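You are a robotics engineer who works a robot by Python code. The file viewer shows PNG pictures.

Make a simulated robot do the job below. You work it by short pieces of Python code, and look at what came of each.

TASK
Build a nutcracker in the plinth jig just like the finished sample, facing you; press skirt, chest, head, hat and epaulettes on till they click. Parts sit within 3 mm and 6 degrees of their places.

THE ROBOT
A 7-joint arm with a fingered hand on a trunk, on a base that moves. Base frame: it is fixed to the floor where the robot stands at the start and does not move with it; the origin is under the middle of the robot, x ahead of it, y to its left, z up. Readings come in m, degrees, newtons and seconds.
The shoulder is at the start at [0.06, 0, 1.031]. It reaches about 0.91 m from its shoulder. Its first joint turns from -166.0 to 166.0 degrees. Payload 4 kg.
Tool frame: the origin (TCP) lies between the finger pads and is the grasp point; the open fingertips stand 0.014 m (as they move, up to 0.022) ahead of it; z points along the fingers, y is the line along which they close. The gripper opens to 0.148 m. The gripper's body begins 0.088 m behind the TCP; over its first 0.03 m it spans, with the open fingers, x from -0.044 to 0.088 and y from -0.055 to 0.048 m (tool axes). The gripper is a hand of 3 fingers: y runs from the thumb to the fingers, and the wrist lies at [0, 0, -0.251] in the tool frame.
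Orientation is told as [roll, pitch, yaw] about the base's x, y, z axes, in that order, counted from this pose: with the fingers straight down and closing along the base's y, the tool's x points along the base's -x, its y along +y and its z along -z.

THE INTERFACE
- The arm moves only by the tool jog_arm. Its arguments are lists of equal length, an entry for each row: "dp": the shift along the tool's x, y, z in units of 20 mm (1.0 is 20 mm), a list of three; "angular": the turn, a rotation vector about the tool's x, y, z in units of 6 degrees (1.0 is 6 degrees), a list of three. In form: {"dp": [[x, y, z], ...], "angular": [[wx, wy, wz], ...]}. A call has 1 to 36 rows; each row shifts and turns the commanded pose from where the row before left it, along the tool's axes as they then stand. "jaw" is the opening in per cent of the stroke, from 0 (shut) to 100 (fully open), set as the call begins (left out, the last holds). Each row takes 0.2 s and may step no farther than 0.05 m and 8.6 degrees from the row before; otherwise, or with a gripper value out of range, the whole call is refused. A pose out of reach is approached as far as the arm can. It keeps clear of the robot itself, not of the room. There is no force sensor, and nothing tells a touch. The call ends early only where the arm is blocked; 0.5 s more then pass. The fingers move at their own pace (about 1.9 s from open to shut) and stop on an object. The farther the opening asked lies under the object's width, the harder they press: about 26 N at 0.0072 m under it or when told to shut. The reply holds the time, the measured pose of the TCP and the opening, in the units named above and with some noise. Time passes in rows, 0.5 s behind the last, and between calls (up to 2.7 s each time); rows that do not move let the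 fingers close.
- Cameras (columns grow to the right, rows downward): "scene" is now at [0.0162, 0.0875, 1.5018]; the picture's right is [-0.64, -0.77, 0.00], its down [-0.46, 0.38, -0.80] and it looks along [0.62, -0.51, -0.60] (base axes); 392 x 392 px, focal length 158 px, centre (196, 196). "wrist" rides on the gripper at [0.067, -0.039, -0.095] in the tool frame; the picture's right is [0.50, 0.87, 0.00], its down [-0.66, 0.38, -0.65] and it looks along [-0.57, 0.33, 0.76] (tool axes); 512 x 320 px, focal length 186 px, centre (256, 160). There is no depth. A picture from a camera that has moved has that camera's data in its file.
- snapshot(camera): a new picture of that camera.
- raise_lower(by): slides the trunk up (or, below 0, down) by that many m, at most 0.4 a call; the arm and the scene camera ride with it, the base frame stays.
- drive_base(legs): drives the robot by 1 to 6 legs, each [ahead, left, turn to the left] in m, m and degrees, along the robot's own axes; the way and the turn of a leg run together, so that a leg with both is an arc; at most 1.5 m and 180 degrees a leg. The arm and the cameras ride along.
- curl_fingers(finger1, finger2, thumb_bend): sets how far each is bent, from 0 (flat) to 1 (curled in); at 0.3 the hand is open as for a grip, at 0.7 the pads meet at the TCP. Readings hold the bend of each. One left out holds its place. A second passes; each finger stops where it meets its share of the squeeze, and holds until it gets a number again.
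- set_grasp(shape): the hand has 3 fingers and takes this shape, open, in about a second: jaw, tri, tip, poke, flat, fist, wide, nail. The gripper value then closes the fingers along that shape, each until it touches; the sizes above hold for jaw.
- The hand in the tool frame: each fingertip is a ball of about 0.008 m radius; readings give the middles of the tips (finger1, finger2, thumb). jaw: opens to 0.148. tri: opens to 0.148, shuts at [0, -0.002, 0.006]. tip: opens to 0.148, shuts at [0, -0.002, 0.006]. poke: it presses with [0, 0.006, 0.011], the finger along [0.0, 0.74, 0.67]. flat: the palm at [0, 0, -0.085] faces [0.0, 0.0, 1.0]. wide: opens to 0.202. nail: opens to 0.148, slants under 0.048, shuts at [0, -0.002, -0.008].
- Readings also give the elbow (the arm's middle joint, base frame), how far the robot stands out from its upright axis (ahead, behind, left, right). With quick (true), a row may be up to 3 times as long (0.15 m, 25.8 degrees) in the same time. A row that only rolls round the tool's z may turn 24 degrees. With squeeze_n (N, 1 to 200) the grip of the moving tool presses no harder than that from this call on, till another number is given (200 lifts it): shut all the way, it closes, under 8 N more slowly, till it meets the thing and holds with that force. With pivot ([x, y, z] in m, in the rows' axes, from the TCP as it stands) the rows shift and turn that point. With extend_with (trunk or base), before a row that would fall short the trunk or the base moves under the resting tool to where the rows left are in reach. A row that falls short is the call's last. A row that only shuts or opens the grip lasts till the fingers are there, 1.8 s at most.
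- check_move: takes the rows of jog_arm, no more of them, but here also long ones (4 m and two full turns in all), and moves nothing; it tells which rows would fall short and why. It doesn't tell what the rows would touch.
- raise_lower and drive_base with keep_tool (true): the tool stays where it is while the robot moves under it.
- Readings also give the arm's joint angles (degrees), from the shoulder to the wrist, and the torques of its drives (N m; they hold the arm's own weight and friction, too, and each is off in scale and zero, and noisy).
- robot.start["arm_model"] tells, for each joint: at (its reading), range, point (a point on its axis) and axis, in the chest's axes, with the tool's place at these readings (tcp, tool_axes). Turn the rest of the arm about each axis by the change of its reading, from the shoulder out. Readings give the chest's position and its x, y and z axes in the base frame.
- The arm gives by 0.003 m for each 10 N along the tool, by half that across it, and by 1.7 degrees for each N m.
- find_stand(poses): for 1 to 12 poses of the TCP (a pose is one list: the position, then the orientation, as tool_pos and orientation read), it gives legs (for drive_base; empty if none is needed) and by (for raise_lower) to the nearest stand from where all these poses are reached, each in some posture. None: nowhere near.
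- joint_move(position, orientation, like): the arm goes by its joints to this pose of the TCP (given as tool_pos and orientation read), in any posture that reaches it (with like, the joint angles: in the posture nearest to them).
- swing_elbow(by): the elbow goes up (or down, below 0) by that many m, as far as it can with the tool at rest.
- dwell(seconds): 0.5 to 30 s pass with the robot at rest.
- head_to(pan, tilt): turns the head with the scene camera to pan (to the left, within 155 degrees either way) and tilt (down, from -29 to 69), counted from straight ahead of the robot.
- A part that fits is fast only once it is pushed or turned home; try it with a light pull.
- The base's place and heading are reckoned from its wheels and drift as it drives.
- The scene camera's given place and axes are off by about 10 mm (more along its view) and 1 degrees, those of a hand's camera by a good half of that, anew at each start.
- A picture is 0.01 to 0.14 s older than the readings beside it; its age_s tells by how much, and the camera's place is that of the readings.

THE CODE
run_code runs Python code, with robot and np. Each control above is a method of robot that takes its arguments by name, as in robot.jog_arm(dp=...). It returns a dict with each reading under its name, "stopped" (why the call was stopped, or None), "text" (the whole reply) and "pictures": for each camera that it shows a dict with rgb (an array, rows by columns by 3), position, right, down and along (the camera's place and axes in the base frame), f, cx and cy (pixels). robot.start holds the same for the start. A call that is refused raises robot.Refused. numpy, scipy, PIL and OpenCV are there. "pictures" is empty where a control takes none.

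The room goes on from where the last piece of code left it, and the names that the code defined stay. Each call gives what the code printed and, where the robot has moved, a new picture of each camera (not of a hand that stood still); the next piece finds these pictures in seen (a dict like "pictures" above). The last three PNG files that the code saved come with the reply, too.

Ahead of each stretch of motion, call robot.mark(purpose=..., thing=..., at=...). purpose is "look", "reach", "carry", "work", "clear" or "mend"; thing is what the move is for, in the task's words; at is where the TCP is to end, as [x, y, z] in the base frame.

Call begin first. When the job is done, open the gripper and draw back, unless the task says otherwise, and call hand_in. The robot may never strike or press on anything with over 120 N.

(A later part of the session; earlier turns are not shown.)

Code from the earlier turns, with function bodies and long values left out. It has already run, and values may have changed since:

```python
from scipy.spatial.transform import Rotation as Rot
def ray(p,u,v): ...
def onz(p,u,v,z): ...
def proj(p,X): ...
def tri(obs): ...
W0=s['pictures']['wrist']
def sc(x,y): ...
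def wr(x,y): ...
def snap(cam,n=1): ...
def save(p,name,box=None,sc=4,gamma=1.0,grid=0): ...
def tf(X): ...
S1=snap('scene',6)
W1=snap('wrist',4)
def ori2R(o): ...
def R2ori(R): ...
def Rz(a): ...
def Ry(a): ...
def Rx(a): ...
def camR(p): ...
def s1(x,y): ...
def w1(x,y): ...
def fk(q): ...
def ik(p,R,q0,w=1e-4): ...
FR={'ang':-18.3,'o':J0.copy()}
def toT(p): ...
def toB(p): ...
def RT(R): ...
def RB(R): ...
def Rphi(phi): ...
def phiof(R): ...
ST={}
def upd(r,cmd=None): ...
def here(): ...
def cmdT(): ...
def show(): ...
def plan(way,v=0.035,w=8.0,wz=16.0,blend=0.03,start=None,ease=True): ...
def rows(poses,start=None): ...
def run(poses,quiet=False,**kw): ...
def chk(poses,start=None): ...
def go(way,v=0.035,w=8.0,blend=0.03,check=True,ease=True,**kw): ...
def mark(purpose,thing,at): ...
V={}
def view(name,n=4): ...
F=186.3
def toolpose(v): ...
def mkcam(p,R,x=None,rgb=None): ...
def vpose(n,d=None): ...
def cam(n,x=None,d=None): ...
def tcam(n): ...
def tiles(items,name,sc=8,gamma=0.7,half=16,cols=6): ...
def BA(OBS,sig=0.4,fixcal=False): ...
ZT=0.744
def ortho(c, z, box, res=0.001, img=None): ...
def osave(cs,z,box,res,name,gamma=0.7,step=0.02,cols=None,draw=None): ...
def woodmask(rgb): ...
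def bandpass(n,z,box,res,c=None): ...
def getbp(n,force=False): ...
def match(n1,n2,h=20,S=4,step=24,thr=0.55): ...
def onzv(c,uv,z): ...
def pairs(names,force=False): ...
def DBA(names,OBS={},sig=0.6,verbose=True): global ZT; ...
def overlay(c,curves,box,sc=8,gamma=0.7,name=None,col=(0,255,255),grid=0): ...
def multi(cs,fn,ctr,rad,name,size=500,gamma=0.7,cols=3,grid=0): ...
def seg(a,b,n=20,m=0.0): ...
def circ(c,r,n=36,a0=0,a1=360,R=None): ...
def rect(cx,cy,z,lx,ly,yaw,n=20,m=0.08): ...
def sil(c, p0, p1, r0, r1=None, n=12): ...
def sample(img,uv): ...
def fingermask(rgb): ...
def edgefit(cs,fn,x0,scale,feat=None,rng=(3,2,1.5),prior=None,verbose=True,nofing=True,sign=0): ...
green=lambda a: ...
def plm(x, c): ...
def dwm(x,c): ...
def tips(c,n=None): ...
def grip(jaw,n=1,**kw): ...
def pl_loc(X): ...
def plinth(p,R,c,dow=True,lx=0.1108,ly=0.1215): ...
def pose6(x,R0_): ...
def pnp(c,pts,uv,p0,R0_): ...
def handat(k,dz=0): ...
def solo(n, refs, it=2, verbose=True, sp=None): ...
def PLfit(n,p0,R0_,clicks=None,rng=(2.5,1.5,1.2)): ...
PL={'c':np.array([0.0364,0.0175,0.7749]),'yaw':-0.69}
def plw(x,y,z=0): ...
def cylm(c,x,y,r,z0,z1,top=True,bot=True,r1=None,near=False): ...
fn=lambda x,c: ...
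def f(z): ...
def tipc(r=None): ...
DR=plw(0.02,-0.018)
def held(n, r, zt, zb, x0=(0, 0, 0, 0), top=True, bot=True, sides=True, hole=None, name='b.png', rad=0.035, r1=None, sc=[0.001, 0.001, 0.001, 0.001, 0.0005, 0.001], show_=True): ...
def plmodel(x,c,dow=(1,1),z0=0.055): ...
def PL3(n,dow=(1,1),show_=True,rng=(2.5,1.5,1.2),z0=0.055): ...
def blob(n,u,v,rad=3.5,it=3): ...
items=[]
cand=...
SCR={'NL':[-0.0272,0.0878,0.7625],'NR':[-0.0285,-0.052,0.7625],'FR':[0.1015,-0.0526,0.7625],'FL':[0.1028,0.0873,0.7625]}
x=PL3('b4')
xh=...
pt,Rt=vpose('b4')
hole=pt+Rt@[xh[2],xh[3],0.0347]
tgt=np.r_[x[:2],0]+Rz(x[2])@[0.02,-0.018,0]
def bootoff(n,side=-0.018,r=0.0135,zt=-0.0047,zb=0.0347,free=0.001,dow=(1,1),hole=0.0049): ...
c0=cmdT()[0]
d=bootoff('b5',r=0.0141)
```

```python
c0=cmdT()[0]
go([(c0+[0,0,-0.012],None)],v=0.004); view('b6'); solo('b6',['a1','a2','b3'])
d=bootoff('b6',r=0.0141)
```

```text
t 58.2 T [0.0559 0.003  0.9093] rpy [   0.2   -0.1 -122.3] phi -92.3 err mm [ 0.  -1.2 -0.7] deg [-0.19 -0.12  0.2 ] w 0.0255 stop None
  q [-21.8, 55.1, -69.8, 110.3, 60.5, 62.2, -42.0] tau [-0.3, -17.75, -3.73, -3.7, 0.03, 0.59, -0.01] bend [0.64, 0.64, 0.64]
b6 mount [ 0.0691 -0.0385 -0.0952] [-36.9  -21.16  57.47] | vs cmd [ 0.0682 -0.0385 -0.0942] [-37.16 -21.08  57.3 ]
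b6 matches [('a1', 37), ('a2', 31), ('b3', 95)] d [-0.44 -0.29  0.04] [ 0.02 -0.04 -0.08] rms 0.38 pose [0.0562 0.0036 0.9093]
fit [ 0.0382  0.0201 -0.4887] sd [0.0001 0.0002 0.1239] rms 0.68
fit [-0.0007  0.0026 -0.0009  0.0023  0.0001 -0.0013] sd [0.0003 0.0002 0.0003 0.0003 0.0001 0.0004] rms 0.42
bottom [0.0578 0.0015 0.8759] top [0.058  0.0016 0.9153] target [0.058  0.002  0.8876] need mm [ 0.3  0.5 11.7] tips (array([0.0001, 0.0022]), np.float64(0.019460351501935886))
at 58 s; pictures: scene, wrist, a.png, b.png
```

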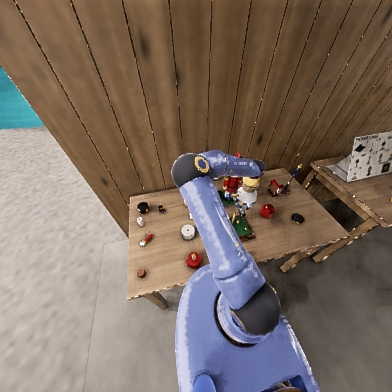

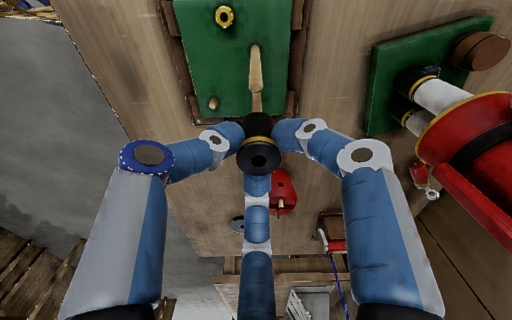

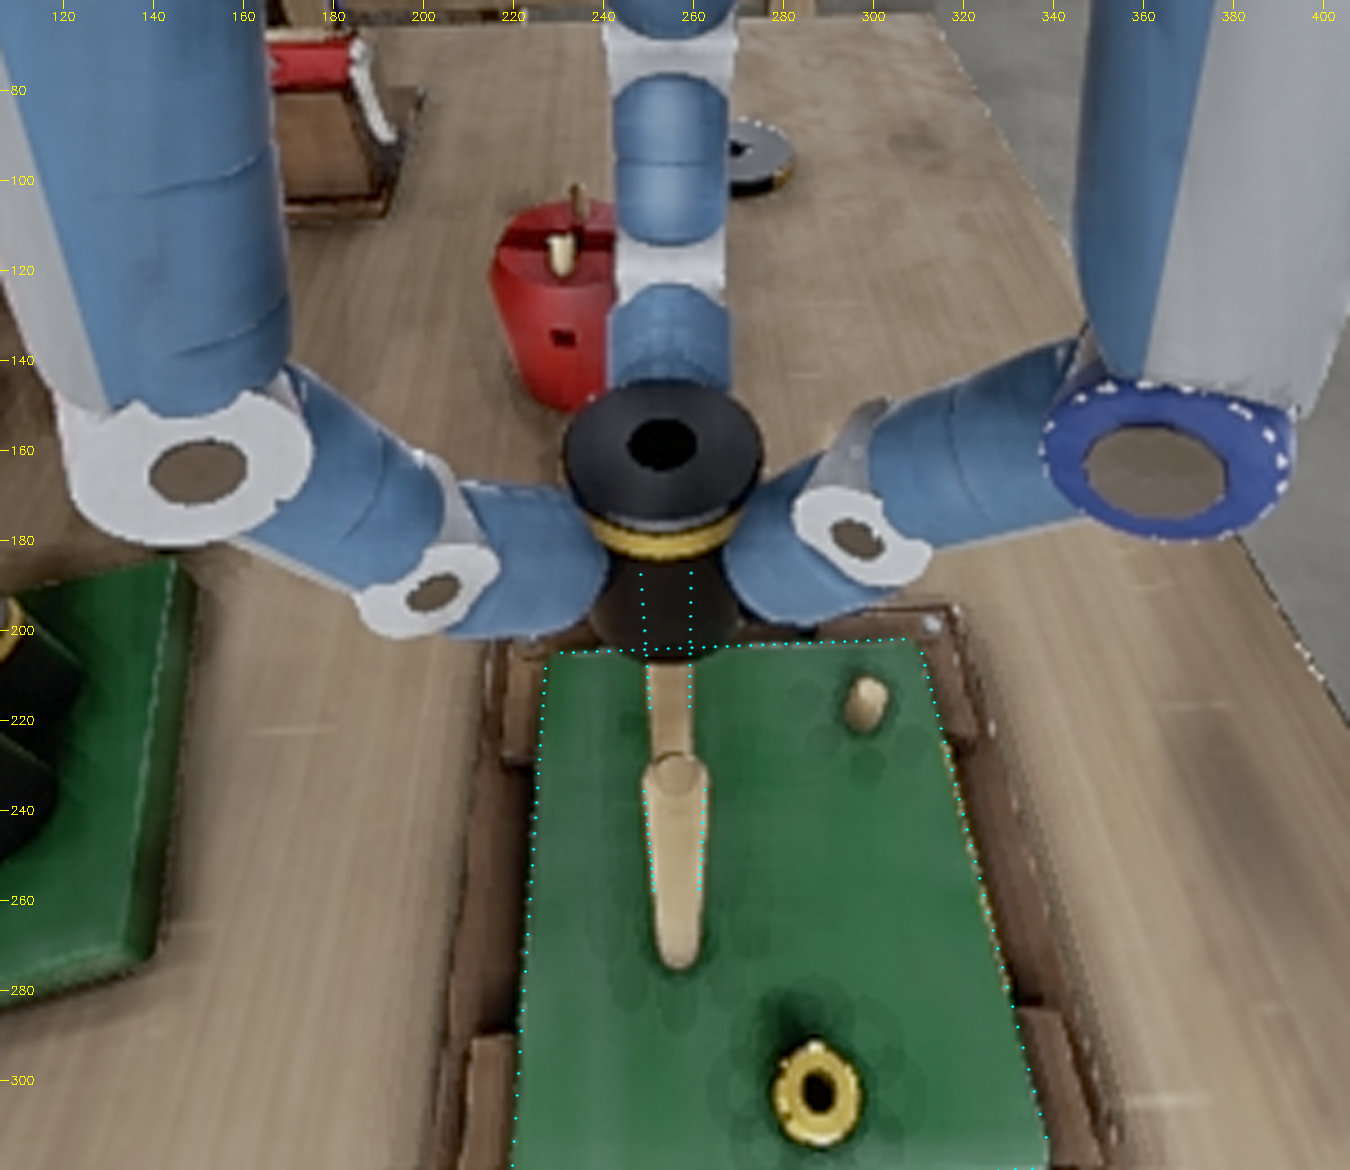

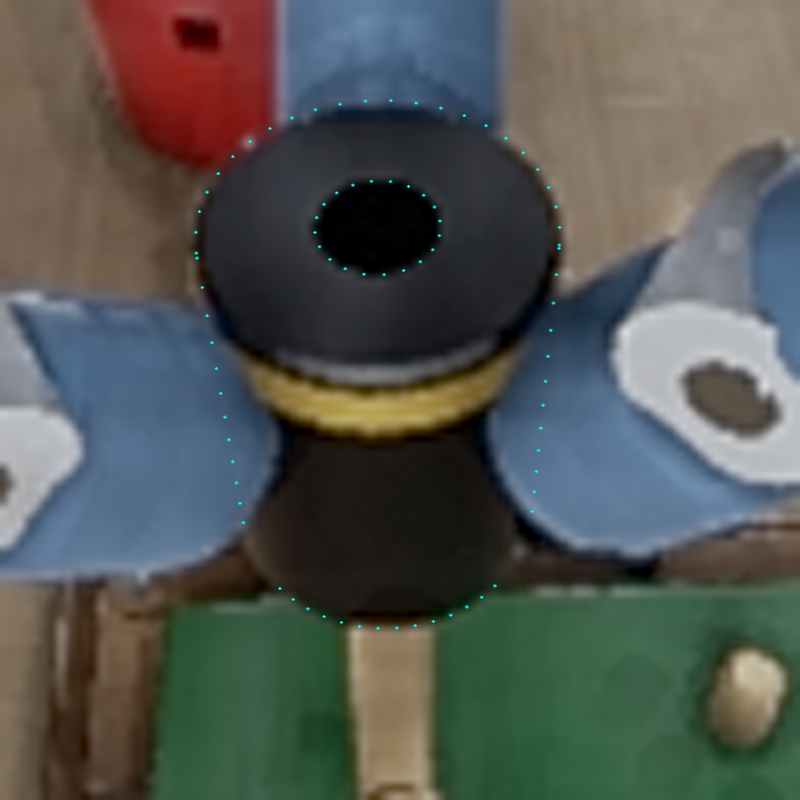

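```python
c0=cmdT()[0]
go([([c0[0],c0[1],0.85],None),([c0[0]-0.0013,c0[1]-0.002,0.82],None),([c0[0]-0.0013,c0[1]-0.002,0.8088],None)],v=0.014,blend=0.002)
mark('clear','boot',[DR[0],DR[1],0.93])
grip(32); view('b7'); solo('b7',['a1','a2','b3'])
x=PL3('b7'); osave([cam('b7')],0.7749+0.010,(0.0,0.09,-0.045,0.045),0.0001,'b.png',step=0.01)
```

```text
t 60.4 T [0.0531 0.002  0.8064] rpy [   0.2    0.  -122.3] phi -92.3 err mm [-1.5 -0.2 -2.4] deg [-0.11 -0.17  0.2 ] w 0.025 stop None
  q [-15.9, 64.0, -58.5, 110.8, 72.7, 53.5, -49.1] tau [-0.09, -19.96, -3.94, -1.4, -0.29, 0.16, -0.05] bend [0.64, 0.64, 0.64]
t 61.8 T [0.0532 0.0019 0.8062] rpy [   0.2    0.  -122.3] phi -92.3 err mm [-1.4 -0.3 -2.6] deg [-0.11 -0.17  0.2 ] w 0.0472 stop None
  q [-15.9, 64.1, -58.5, 110.7, 72.7, 53.5, -49.0] tau [-0.18, -19.98, -4.08, -2.26, -0.08, 0.07, -0.02] bend [0.58, 0.57, 0.57]
  tips [[0.0274, 0.0162, 0.0056], [-0.0269, 0.0163, 0.0058], [0.0004, -0.0308, 0.0063]]
b7 mount [ 0.0689 -0.0385 -0.0944] [-36.91 -21.35  57.52] | vs cmd [ 0.0678 -0.0401 -0.0917] [-37.12 -21.19  57.38]
b7 matches [('a1', 29), ('a2', 10), ('b3', 50)] d [-0.62 -0.13  0.52] [ 0.07  0.01 -0.  ] rms 0.37 pose [0.0531 0.0025 0.8064]
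fit [ 0.0362  0.0176 -0.5449] sd [0.     0.0001 0.1097] rms 0.74
at 62 s; pictures: scene, wrist, a.png, b.png
```

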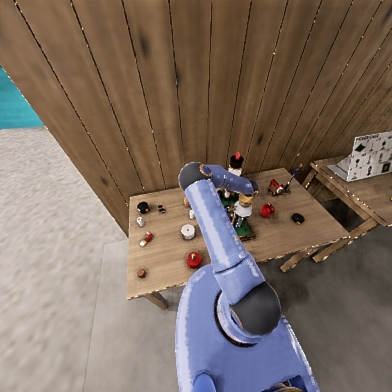

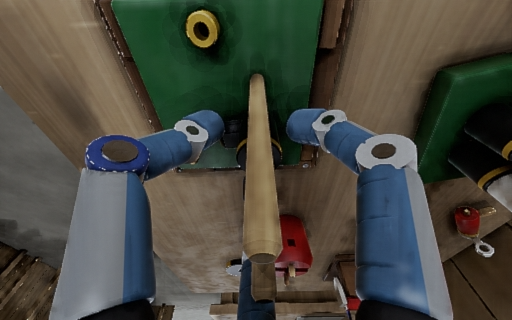

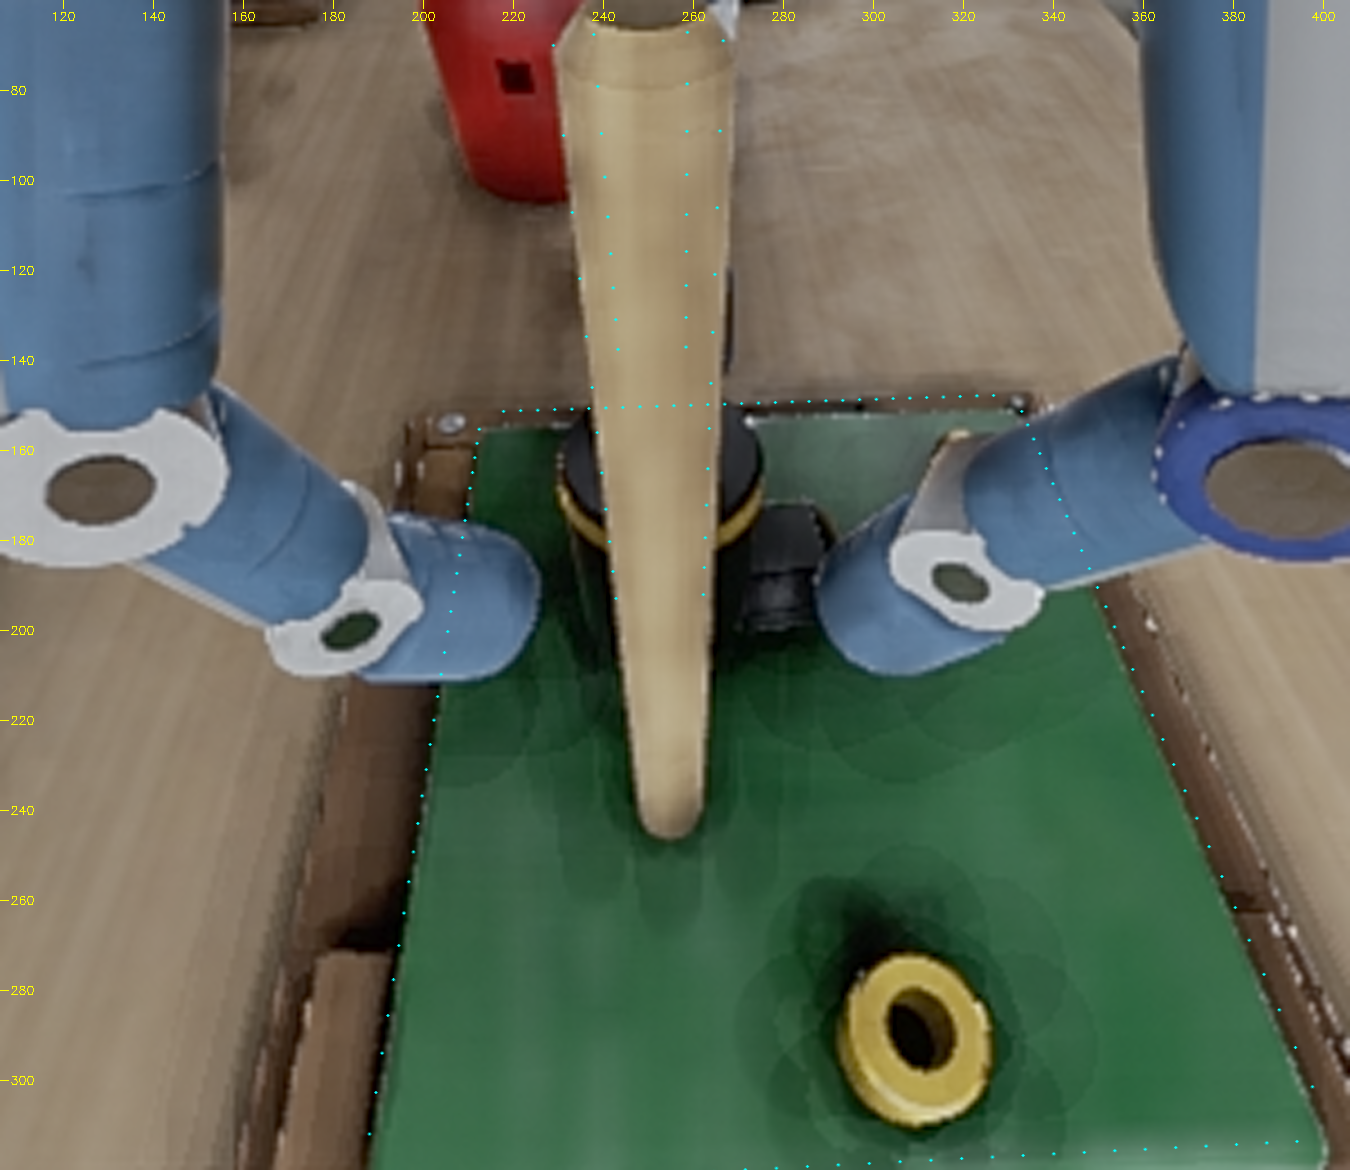

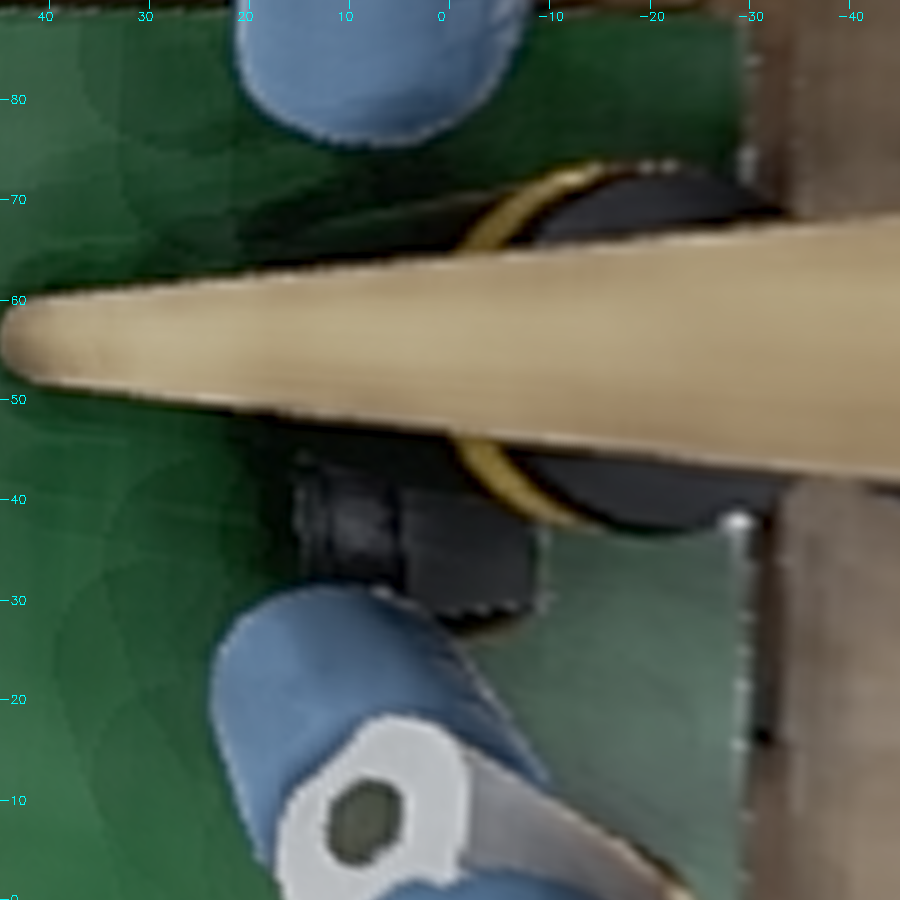

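```python
PL['c']=np.array([0.0365,0.020,0.7749]); x=PL3('b7',dow=(0,1),rng=(4,2.5,1.5))
c=cam('b7'); print(onz(c,*blob('b7',106+452/4.5,60+424/4.5),0.7625),onz(c,106+1019/4.5,60+402/4.5,0.7625))
print('socket',onz(c,106+921/4.5,60+1027/4.5,0.7749+0.0126), 'expected',plw(-0.008,0.048))
b2=onz(cam('a0'),674/3,338/3,ZT); print(b2)
multi(['a0','a6','b1','b2','a1'],None,[0.27,0.47,0.765],0.12,'b.png',size=500,grid=10)
```

```text
fit [ 0.036   0.0217 -0.1866] sd [0.0001 0.0001 0.1352] rms 0.48
[ 0.1014 -0.0526  0.7625] [-0.0283 -0.0523  0.7625]
socket [0.029  0.0673 0.7875] expected [0.0291 0.0681 0.7749]
[0.2927 0.4236 0.7423]
at 62 s; pictures: a.png, b.png
```

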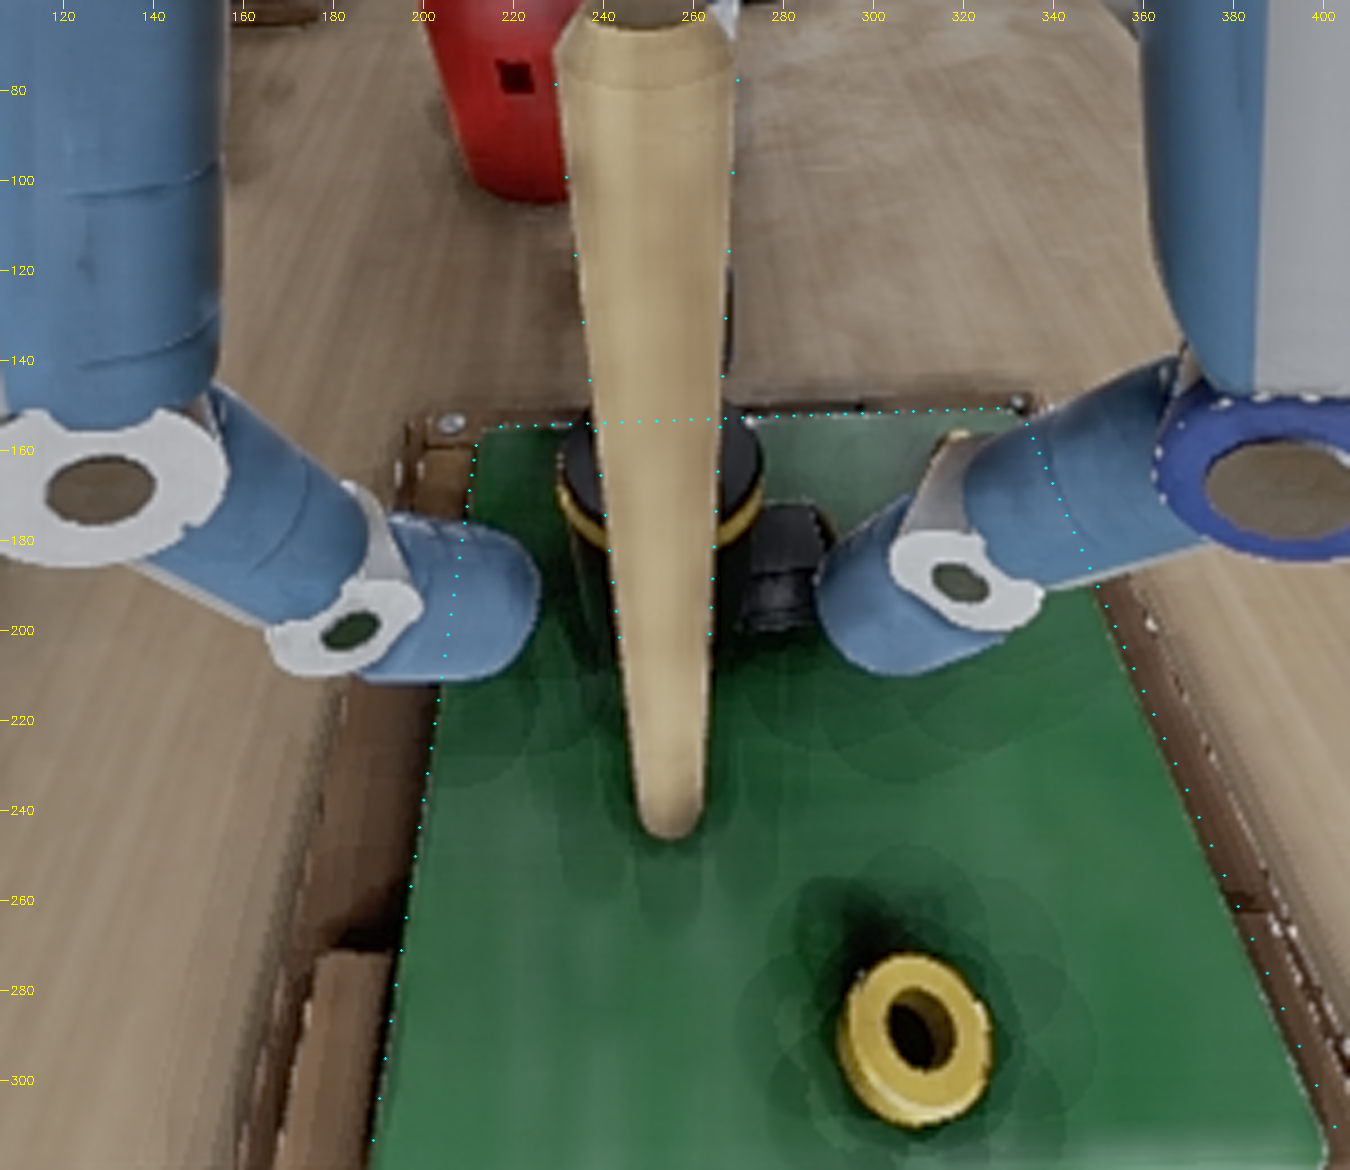

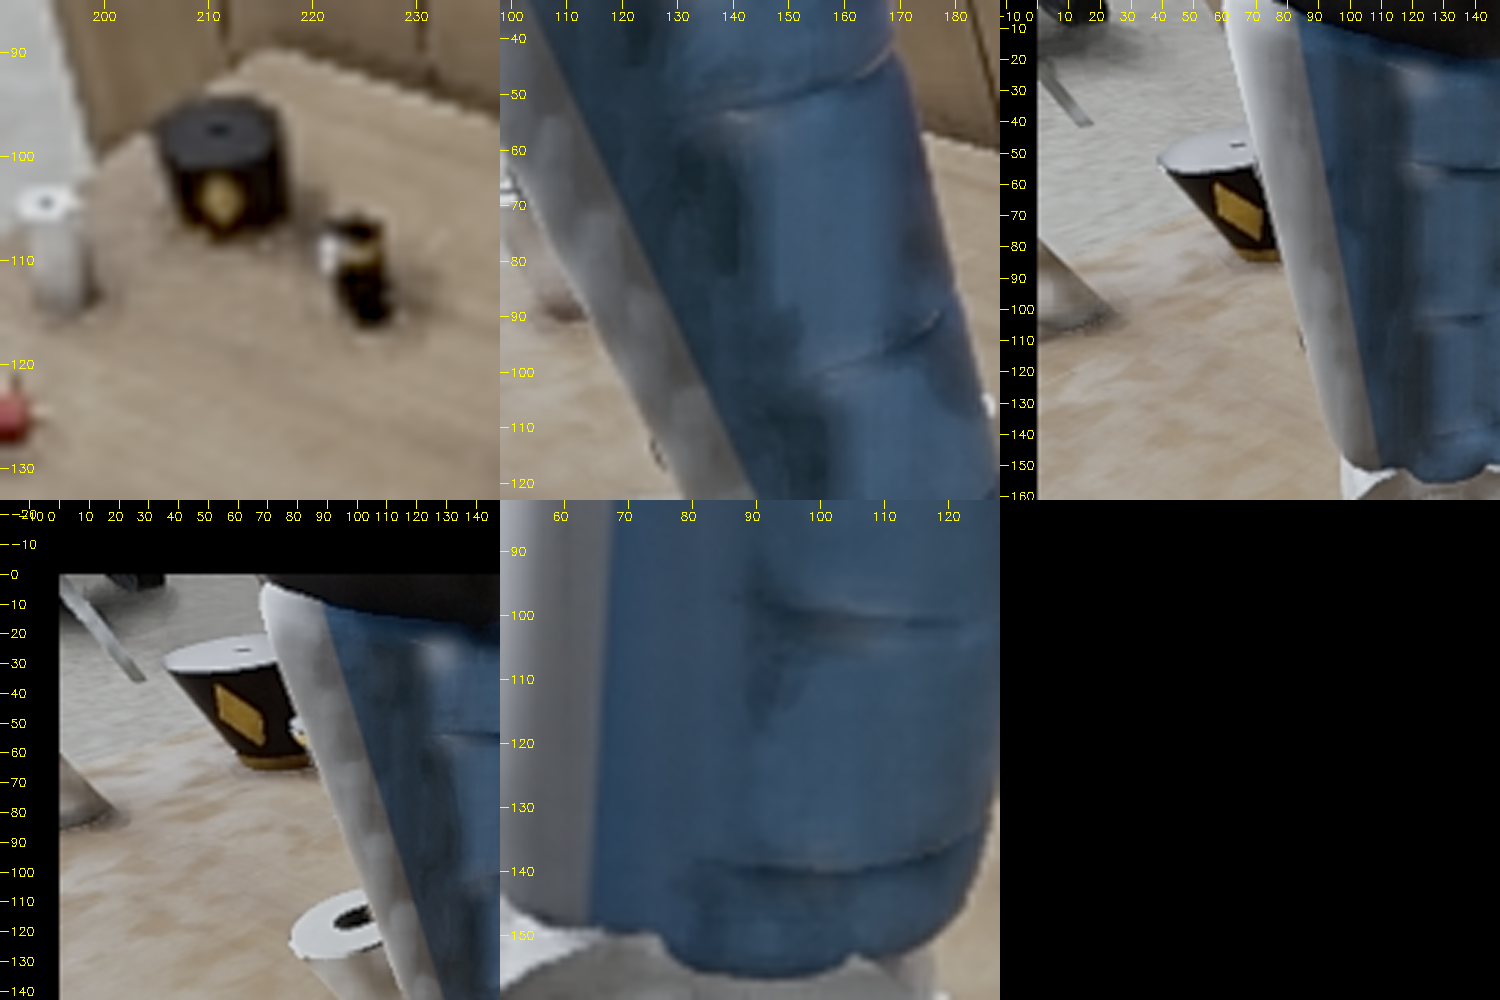

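```python
PL['c']=np.array([0.0363,0.0197,0.7742]); PL['yaw']=-0.4
print(ST['r']['stands out'],toT(ST['r']['chest position']))
c=cam('a3')
for u,v in [(1415,355),(1470,420),(1530,485),(1425,80)]:
    o,d=ray(c,u/3,v/3); print([np.round(o+d*(Y-o[1])/d[1],3) for Y in(0.074,0.12,0.2)])
print('leg',toT(onz(W0,273,117,0)),toT(onz(W1,316,110,0)),toT(onz(S1,162,293,0)))
c=cam('a0')
for u,v in [(580,560),(560,500),(500,470),(575,640),(540,740),(470,850),(420,920)]:
    print((u,v),[np.round(onz(c,u/3,v/3,z),3) for z in(0.95,0.88)])
c=cam('a4'); save(V['a4'],'a.png',(330,60,512,260),5,0.6,grid=20); save(V['a3'],'b.png',(310,0,512,280),4,0.6,grid=20)
```

```text
[0.509, 0.339, 0.32, 0.32] [-0.3905  0.2042  1.1087]
[array([-0.38 ,  0.074,  0.855]), array([-0.446,  0.12 ,  0.82 ]), array([-0.561,  0.2  ,  0.76 ])]
[array([-0.32 ,  0.074,  0.859]), array([-0.375,  0.12 ,  0.825]), array([-0.47 ,  0.2  ,  0.766])]
[array([-0.272,  0.074,  0.864]), array([-0.318,  0.12 ,  0.831]), array([-0.398,  0.2  ,  0.773])]
[array([-0.563,  0.074,  0.941]), array([-0.663,  0.12 ,  0.923]), array([-0.835,  0.2  ,  0.89 ])]
leg [-0.1111  0.5411  0.    ] [-0.1198  0.5377  0.    ] [-0.116  0.53   0.   ]
(580, 560) [array([-0.205,  0.114,  0.95 ]), array([-0.179,  0.161,  0.88 ])]
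(560, 500) [array([-0.169,  0.169,  0.95 ]), array([-0.136,  0.226,  0.88 ])]
(500, 470) [array([-0.17 ,  0.237,  0.95 ]), array([-0.137,  0.308,  0.88 ])]
(575, 640) [array([-0.255,  0.073,  0.95 ]), array([-0.239,  0.112,  0.88 ])]
(540, 740) [array([-0.313,  0.047,  0.95 ]), array([-0.309,  0.081,  0.88 ])]
(470, 850) [array([-0.373,  0.039,  0.95 ]), array([-0.381,  0.071,  0.88 ])]
(420, 920) [array([-0.406,  0.037,  0.95 ]), array([-0.42 ,  0.069,  0.88 ])]
at 62 s; pictures: a.png, b.png
```

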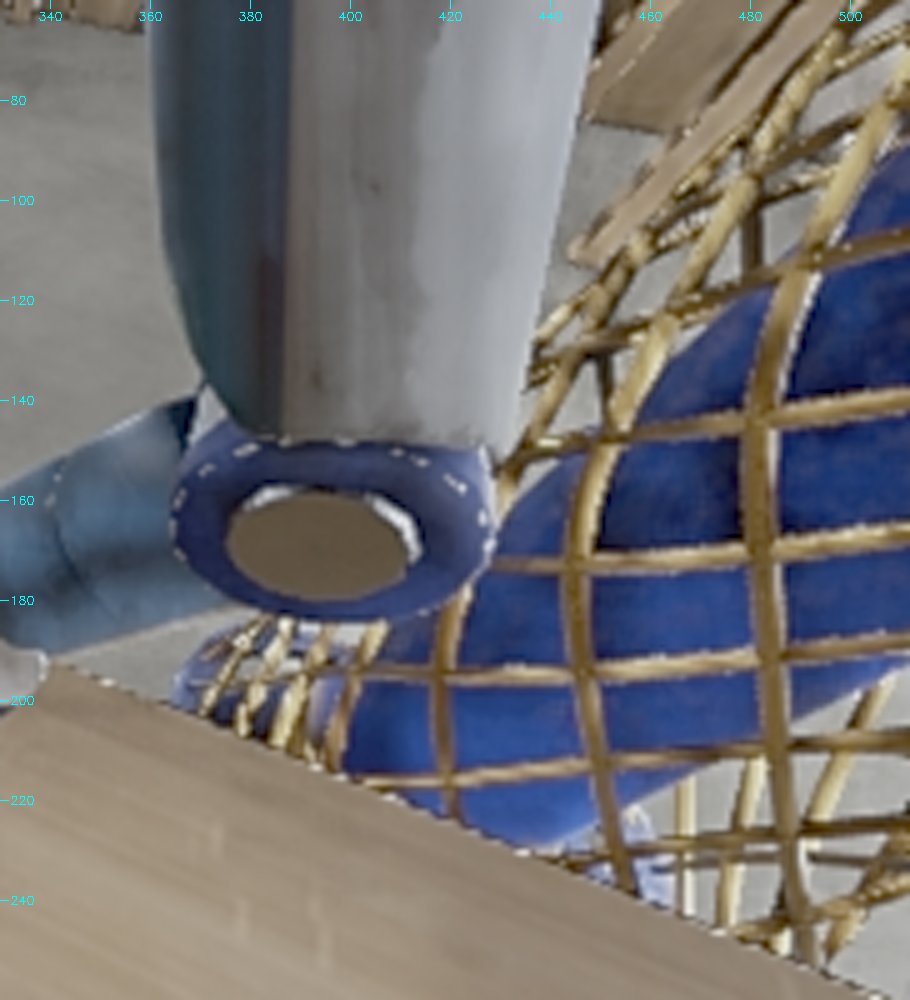

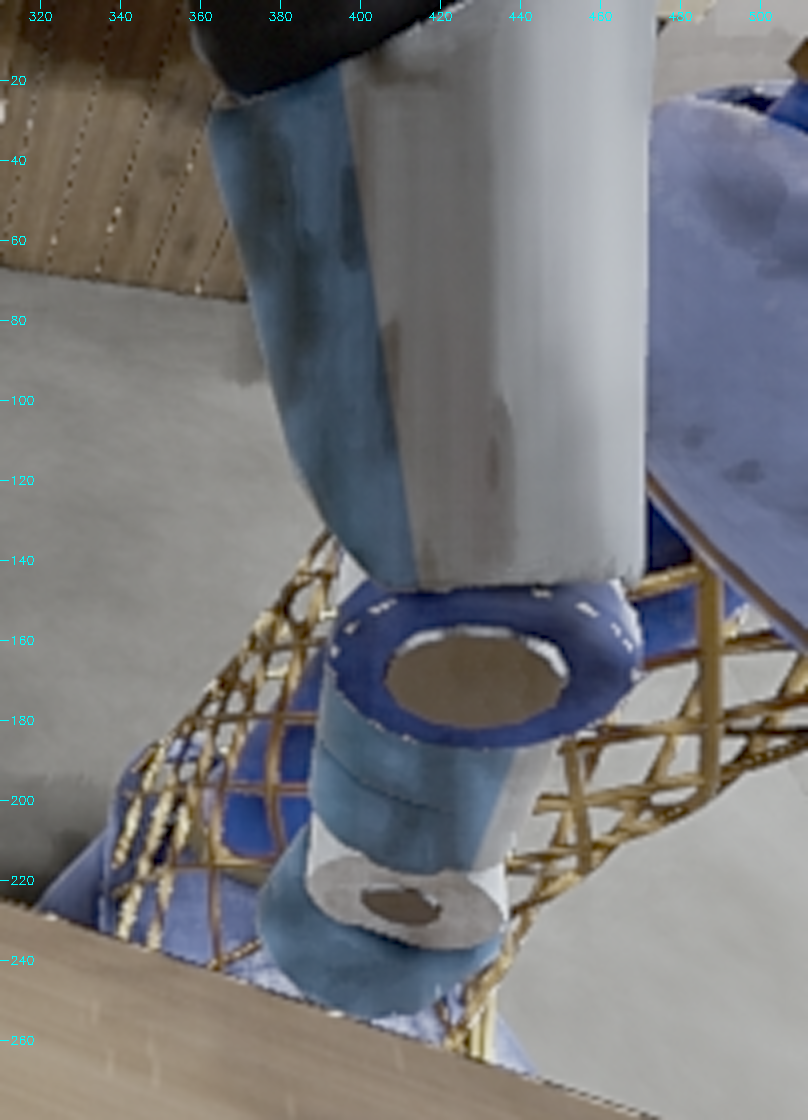

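```python
c=cam('a0'); ctr=np.array([-0.3905,0.2042,0])
for u,v in [(755,880),(745,830),(720,790),(700,740),(660,712),(600,698),(730,940)]:
    print((u,v),[np.round(onz(c,u/3,v/3,z)-ctr,3)[:2] for z in(0.03,0.15,0.3)])
c=cam('a3')
for u,v in [(512,182),(480,203),(450,222),(432,245),(436,262)]:
    o,d=ray(c,u,v); print((u,v),np.round(o+d*(0.2-o[1])/d[1],3))
```

```text
(755, 880) [array([ 0.149, -0.242]), array([ 0.14, -0.25]), array([ 0.129, -0.26 ])]
(745, 830) [array([ 0.208, -0.184]), array([ 0.194, -0.198]), array([ 0.176, -0.215])]
(720, 790) [array([ 0.243, -0.104]), array([ 0.225, -0.125]), array([ 0.203, -0.151])]
(700, 740) [array([ 0.302, -0.014]), array([ 0.279, -0.043]), array([ 0.25, -0.08])]
(660, 712) [array([0.307, 0.097]), array([0.283, 0.057]), array([0.254, 0.007])]
(600, 698) [array([0.264, 0.234]), array([0.245, 0.181]), array([0.22 , 0.115])]
(730, 940) [array([ 0.053, -0.248]), array([ 0.053, -0.256]), array([ 0.054, -0.265])]
(512, 182) [-0.36   0.2    0.758]
(480, 203) [-0.353  0.2    0.69 ]
(450, 222) [-0.346  0.2    0.607]
(432, 245) [-0.313  0.2    0.535]
(436, 262) [-0.271  0.2    0.534]
at 62 s; pictures: none, as the robot has not moved
```

```python
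c0=cmdT()[0]
ps=plan([([c0[0]+0.001,c0[1],0.935],None)],v=0.03); 
run(ps,quiet=True)
mark('reach','boot',[0.29,0.42,0.778])
go([([0.10,0.15,0.94],-50),([0.195,0.39,0.89],15)],v=0.04,blend=0.04)
def drive(legs,**kw):
    p0,R0_=ST['pB'].copy(),ST['RB'].copy(); cp,cR=ST['cp'].copy(),ST['cR'].copy()
    ch0=np.array(ST['r']['chest position']); A0=np.array(ST['r']['chest axes']).T
    r=robot.drive_base(legs=legs,**kw); 
    ch1=np.array(r['chest position']); A1=np.array(r['chest axes']).T
    dth=np.degrees(np.arctan2(A1[1,0],A1[0,0])-np.arctan2(A0[1,0],A0[0,0])); Q=Rz(dth)
    if kw.get('keep_tool'): upd(r)
    else: upd(r,(ch1+Q@(cp-ch0),Q@cR))
    show(); print('  chest',toT(ch1),'heading',round(np.degrees(np.arctan2(A1[1,0],A1[0,0]))-FR['ang'],2)); return r
drive([[0.07,0,0]]); view('c0')
c=cam('c0'); overlay(c,[],(0,0,512,320),3,name='a.png',grid=20)
S3=snap('scene',6); save(S3,'b.png',(100,130,392,330),5,0.8,grid=20)
```

```text
t 66.9 T [0.1958 0.391  0.8873] rpy [ -0.3   0.  -14.7] phi 15.3 err mm [ 0.8  1.  -2.7] deg [-0.29  0.08  0.3 ] w 0.0472 stop None
  q [-46.8, 59.5, -48.4, 77.6, 45.8, 63.4, -83.0] tau [-0.05, -24.95, -3.29, -4.37, 0.04, -0.05, -0.07] bend [0.58, 0.57, 0.57]
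t 68.3 T [0.267  0.3911 0.8877] rpy [ -0.3   0.2 -14.8] phi 15.2 err mm [ 1.9 -0.6 -3.4] deg [-0.24  0.27  0.18] w 0.0472 stop None
  q [-46.8, 59.5, -48.4, 77.7, 45.8, 63.4, -83.0] tau [-0.14, -24.46, -3.33, -4.77, -0.08, 0.19, -0.03] bend [0.58, 0.57, 0.57]
  chest [-0.3202  0.205   1.1121] heading 0.22
c0 mount [ 0.0684 -0.037  -0.0959] [-36.88 -21.48  57.37] | vs cmd [ 0.066  -0.0368 -0.0929] [-36.53 -21.38  57.18]
at 68 s; pictures: scene, wrist, a.png, b.png
```

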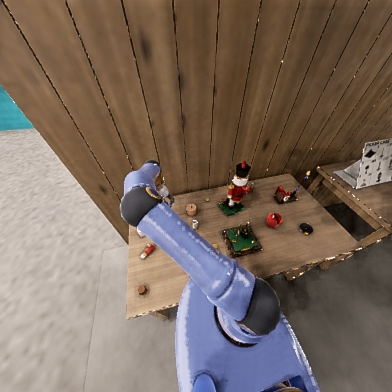

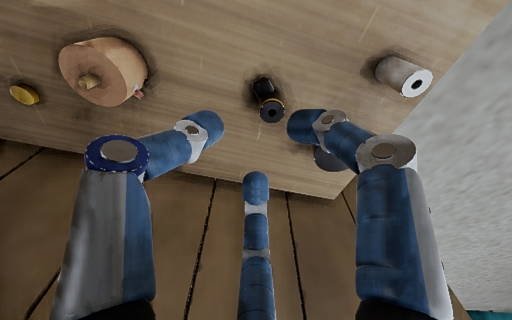

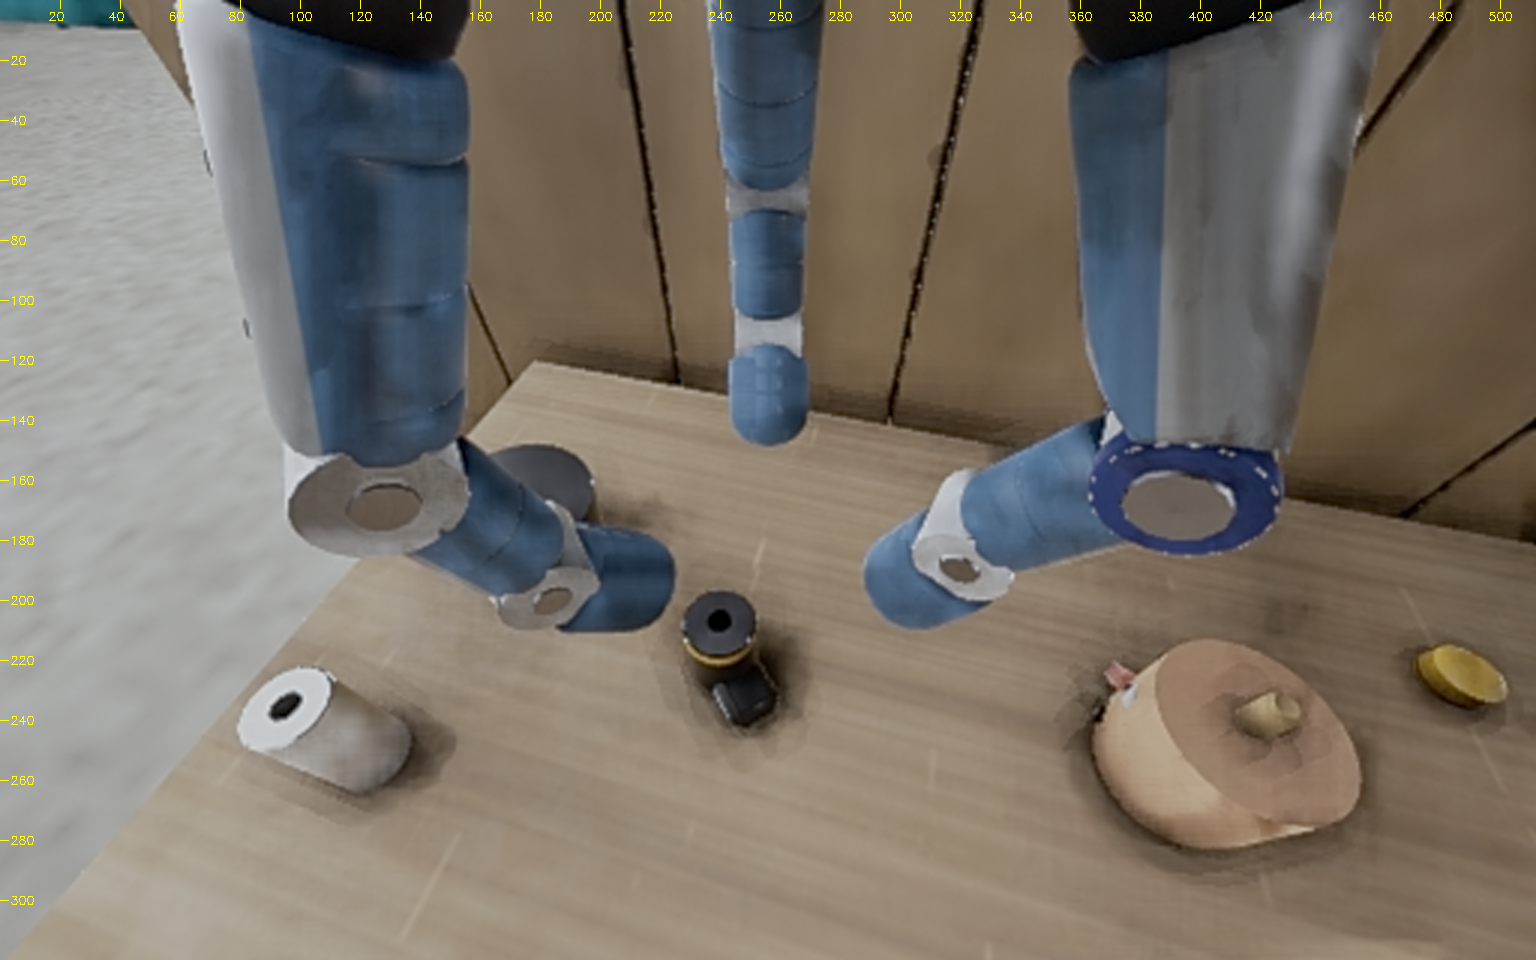

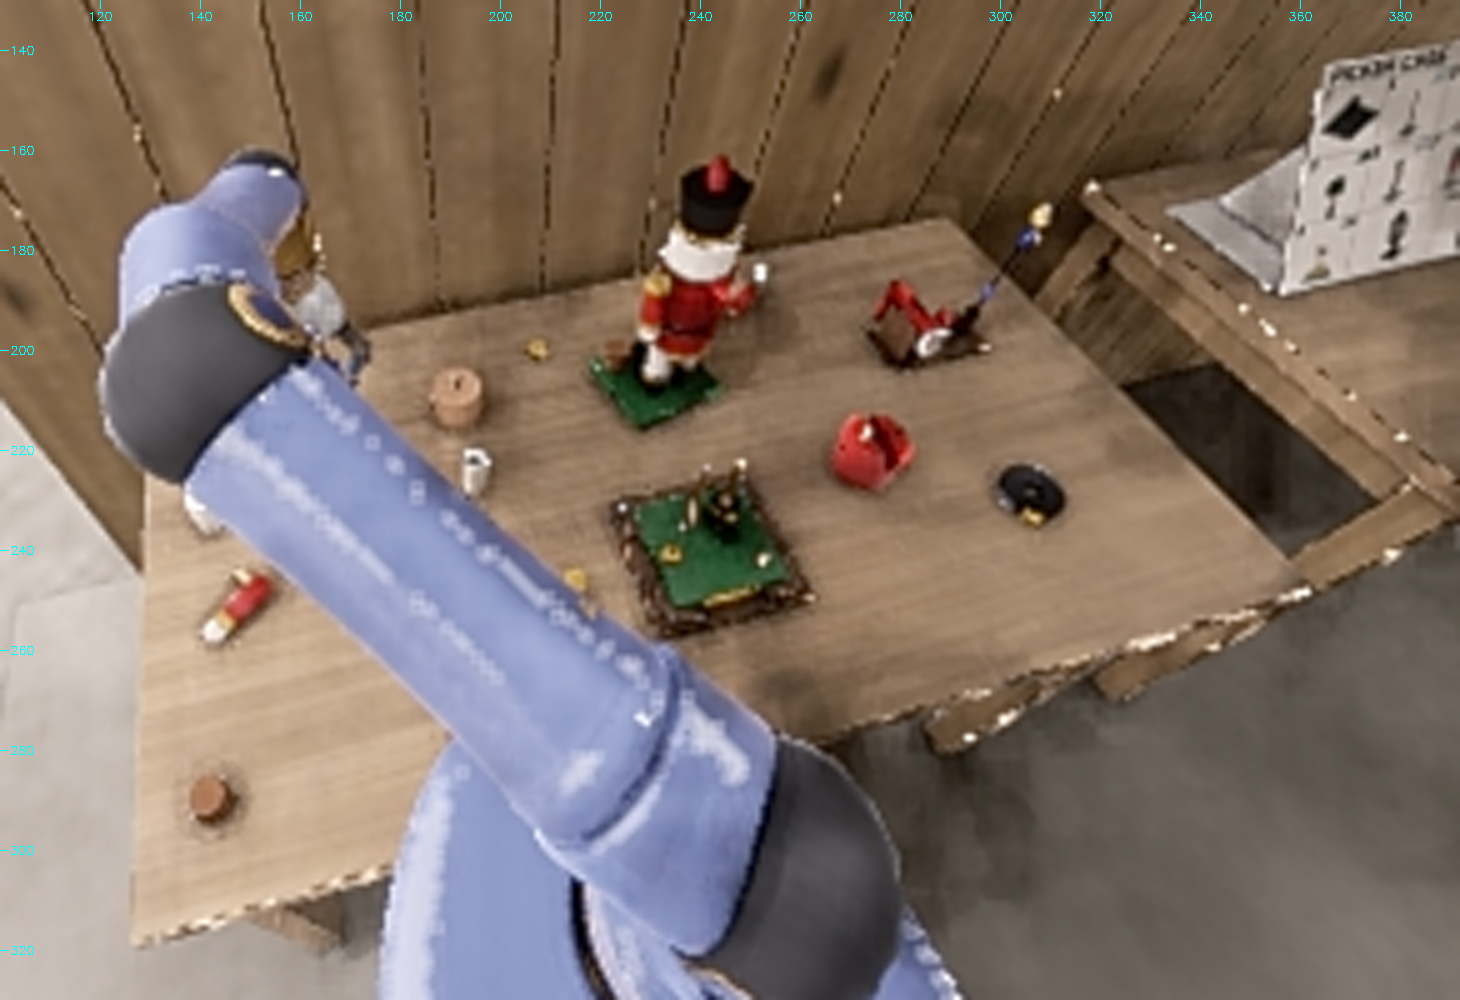

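```python
def sync(n=None,k=1.0):
    p,R=(vpose(n) if n else here()); cp_,cR_=cmdT()
    Rn=Rot.from_rotvec(k*Rot.from_matrix(R@cR_.T).as_rotvec()).as_matrix()@cR_
    ST['cp']=toB(cp_+k*(p-cp_)); ST['cR']=RB(Rn)
sync('c0',0.7)
c=cam('c0'); b2=onz(c,719/3,621/3,0.7815); print(b2)
xb=edgefit([c],lambda x,c:cylm(c,x[0],x[1],0.0138,ZT,0.7815,bot=False,near=True)+[circ([x[0],x[1],0.7815],0.0049,16)],b2[:2],[.002]*2,rng=(1.5,1.2))
osave([c],ZT+0.012,(0.25,0.33,0.375,0.455),0.0001,'a.png',step=0.01,gamma=0.5,draw=[circ([xb[0],xb[1],0],0.0135)])
leg2=onz(c,285/3,706/3,0.80); print(leg2, tri([(c,285/3,706/3),(cam('a0'),194.3,104.3)]))
print(tri([(cam('a1'),144,135),(cam('a12'),86+323/4.2,30+132/4.2),(cam('a0'),242.8,127.3)]))
multi(['c0','b1','b0'],None,[0.29,0.245,0.775],0.05,'b.png',size=500,grid=10)
```

```text
[0.2859 0.4172 0.7815]
fit [0.2858 0.4169] sd [0.0001 0.0001] rms 0.69
[0.2136 0.5387 0.8   ] (array([0.2138, 0.5402, 0.7983]), [array([0., 0.]), array([-0., -0.])])
(array([0.1844, 0.2387, 0.797 ]), [array([-0.7,  0.5]), array([ 0.5, -0.1]), array([ 0.3, -0.1])])
at 68 s; pictures: a.png, b.png
```

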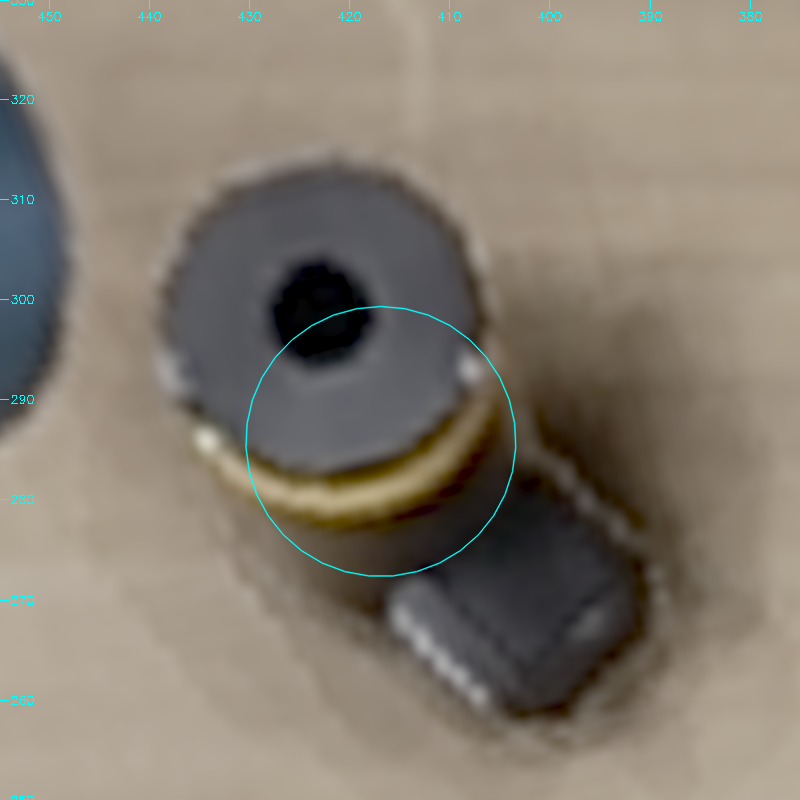

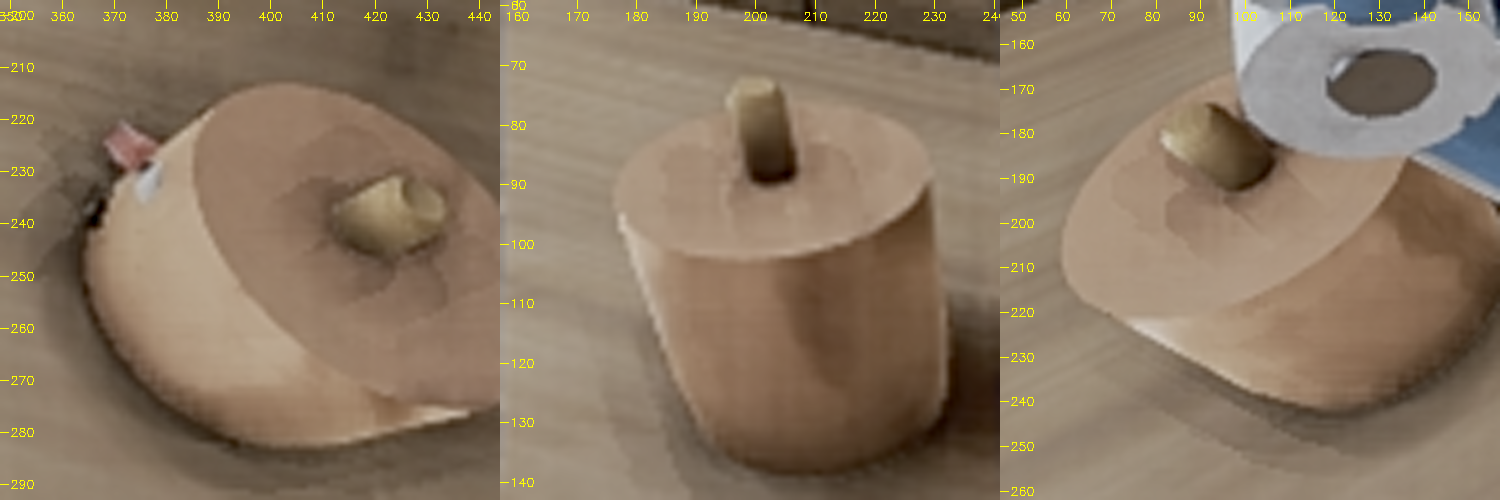

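```python
go([([0.2865,0.4172,0.825],14.4),([0.2865,0.4172,0.778],14.4)],v=0.02,blend=0.012)
grip(0,squeeze_n=14); view('c1')
c=cam('c1'); overlay(c,cylm(c,0.2858,0.4169,0.0138,ZT,0.7815),(166,110,346,250),7,name='a.png',grid=20); print(tipc(),vpose('c1')[0])
```

```text
t 70.4 T [0.2865 0.4143 0.779 ] rpy [  0.    0.3 -15.1] phi 14.9 err mm [-0.  -2.9  1. ] deg [0.08 0.29 0.5 ] w 0.0472 stop None
  q [-42.4, 73.8, -43.1, 66.3, 50.8, 58.2, -79.8] tau [-0.3, -27.39, -3.13, -3.88, -0.04, -0.06, -0.05] bend [0.58, 0.57, 0.57]
t 72.2 T [0.2866 0.4144 0.7786] rpy [  0.    0.2 -15.1] phi 14.9 err mm [ 0.1 -2.8  0.6] deg [0.05 0.19 0.5 ] w 0.0246 stop None
  q [-42.4, 73.9, -43.1, 66.3, 50.8, 58.2, -79.8] tau [-0.16, -27.0, -3.18, -4.21, -0.07, 0.07, -0.03] bend [0.64, 0.64, 0.64]
  tips [[0.0176, 0.0106, 0.0036], [-0.0177, 0.0098, 0.0049], [-0.0004, -0.0173, 0.0044]]
c1 mount [ 0.0685 -0.0379 -0.0951] [-36.98 -21.35  57.47] | vs cmd [ 0.0671 -0.0411 -0.0959] [-36.94 -21.    57.06]
(array([0.0001, 0.0021]), np.float64(0.019419718258555093)) [0.286  0.415  0.7786]
at 72 s; pictures: scene, wrist, a.png
```

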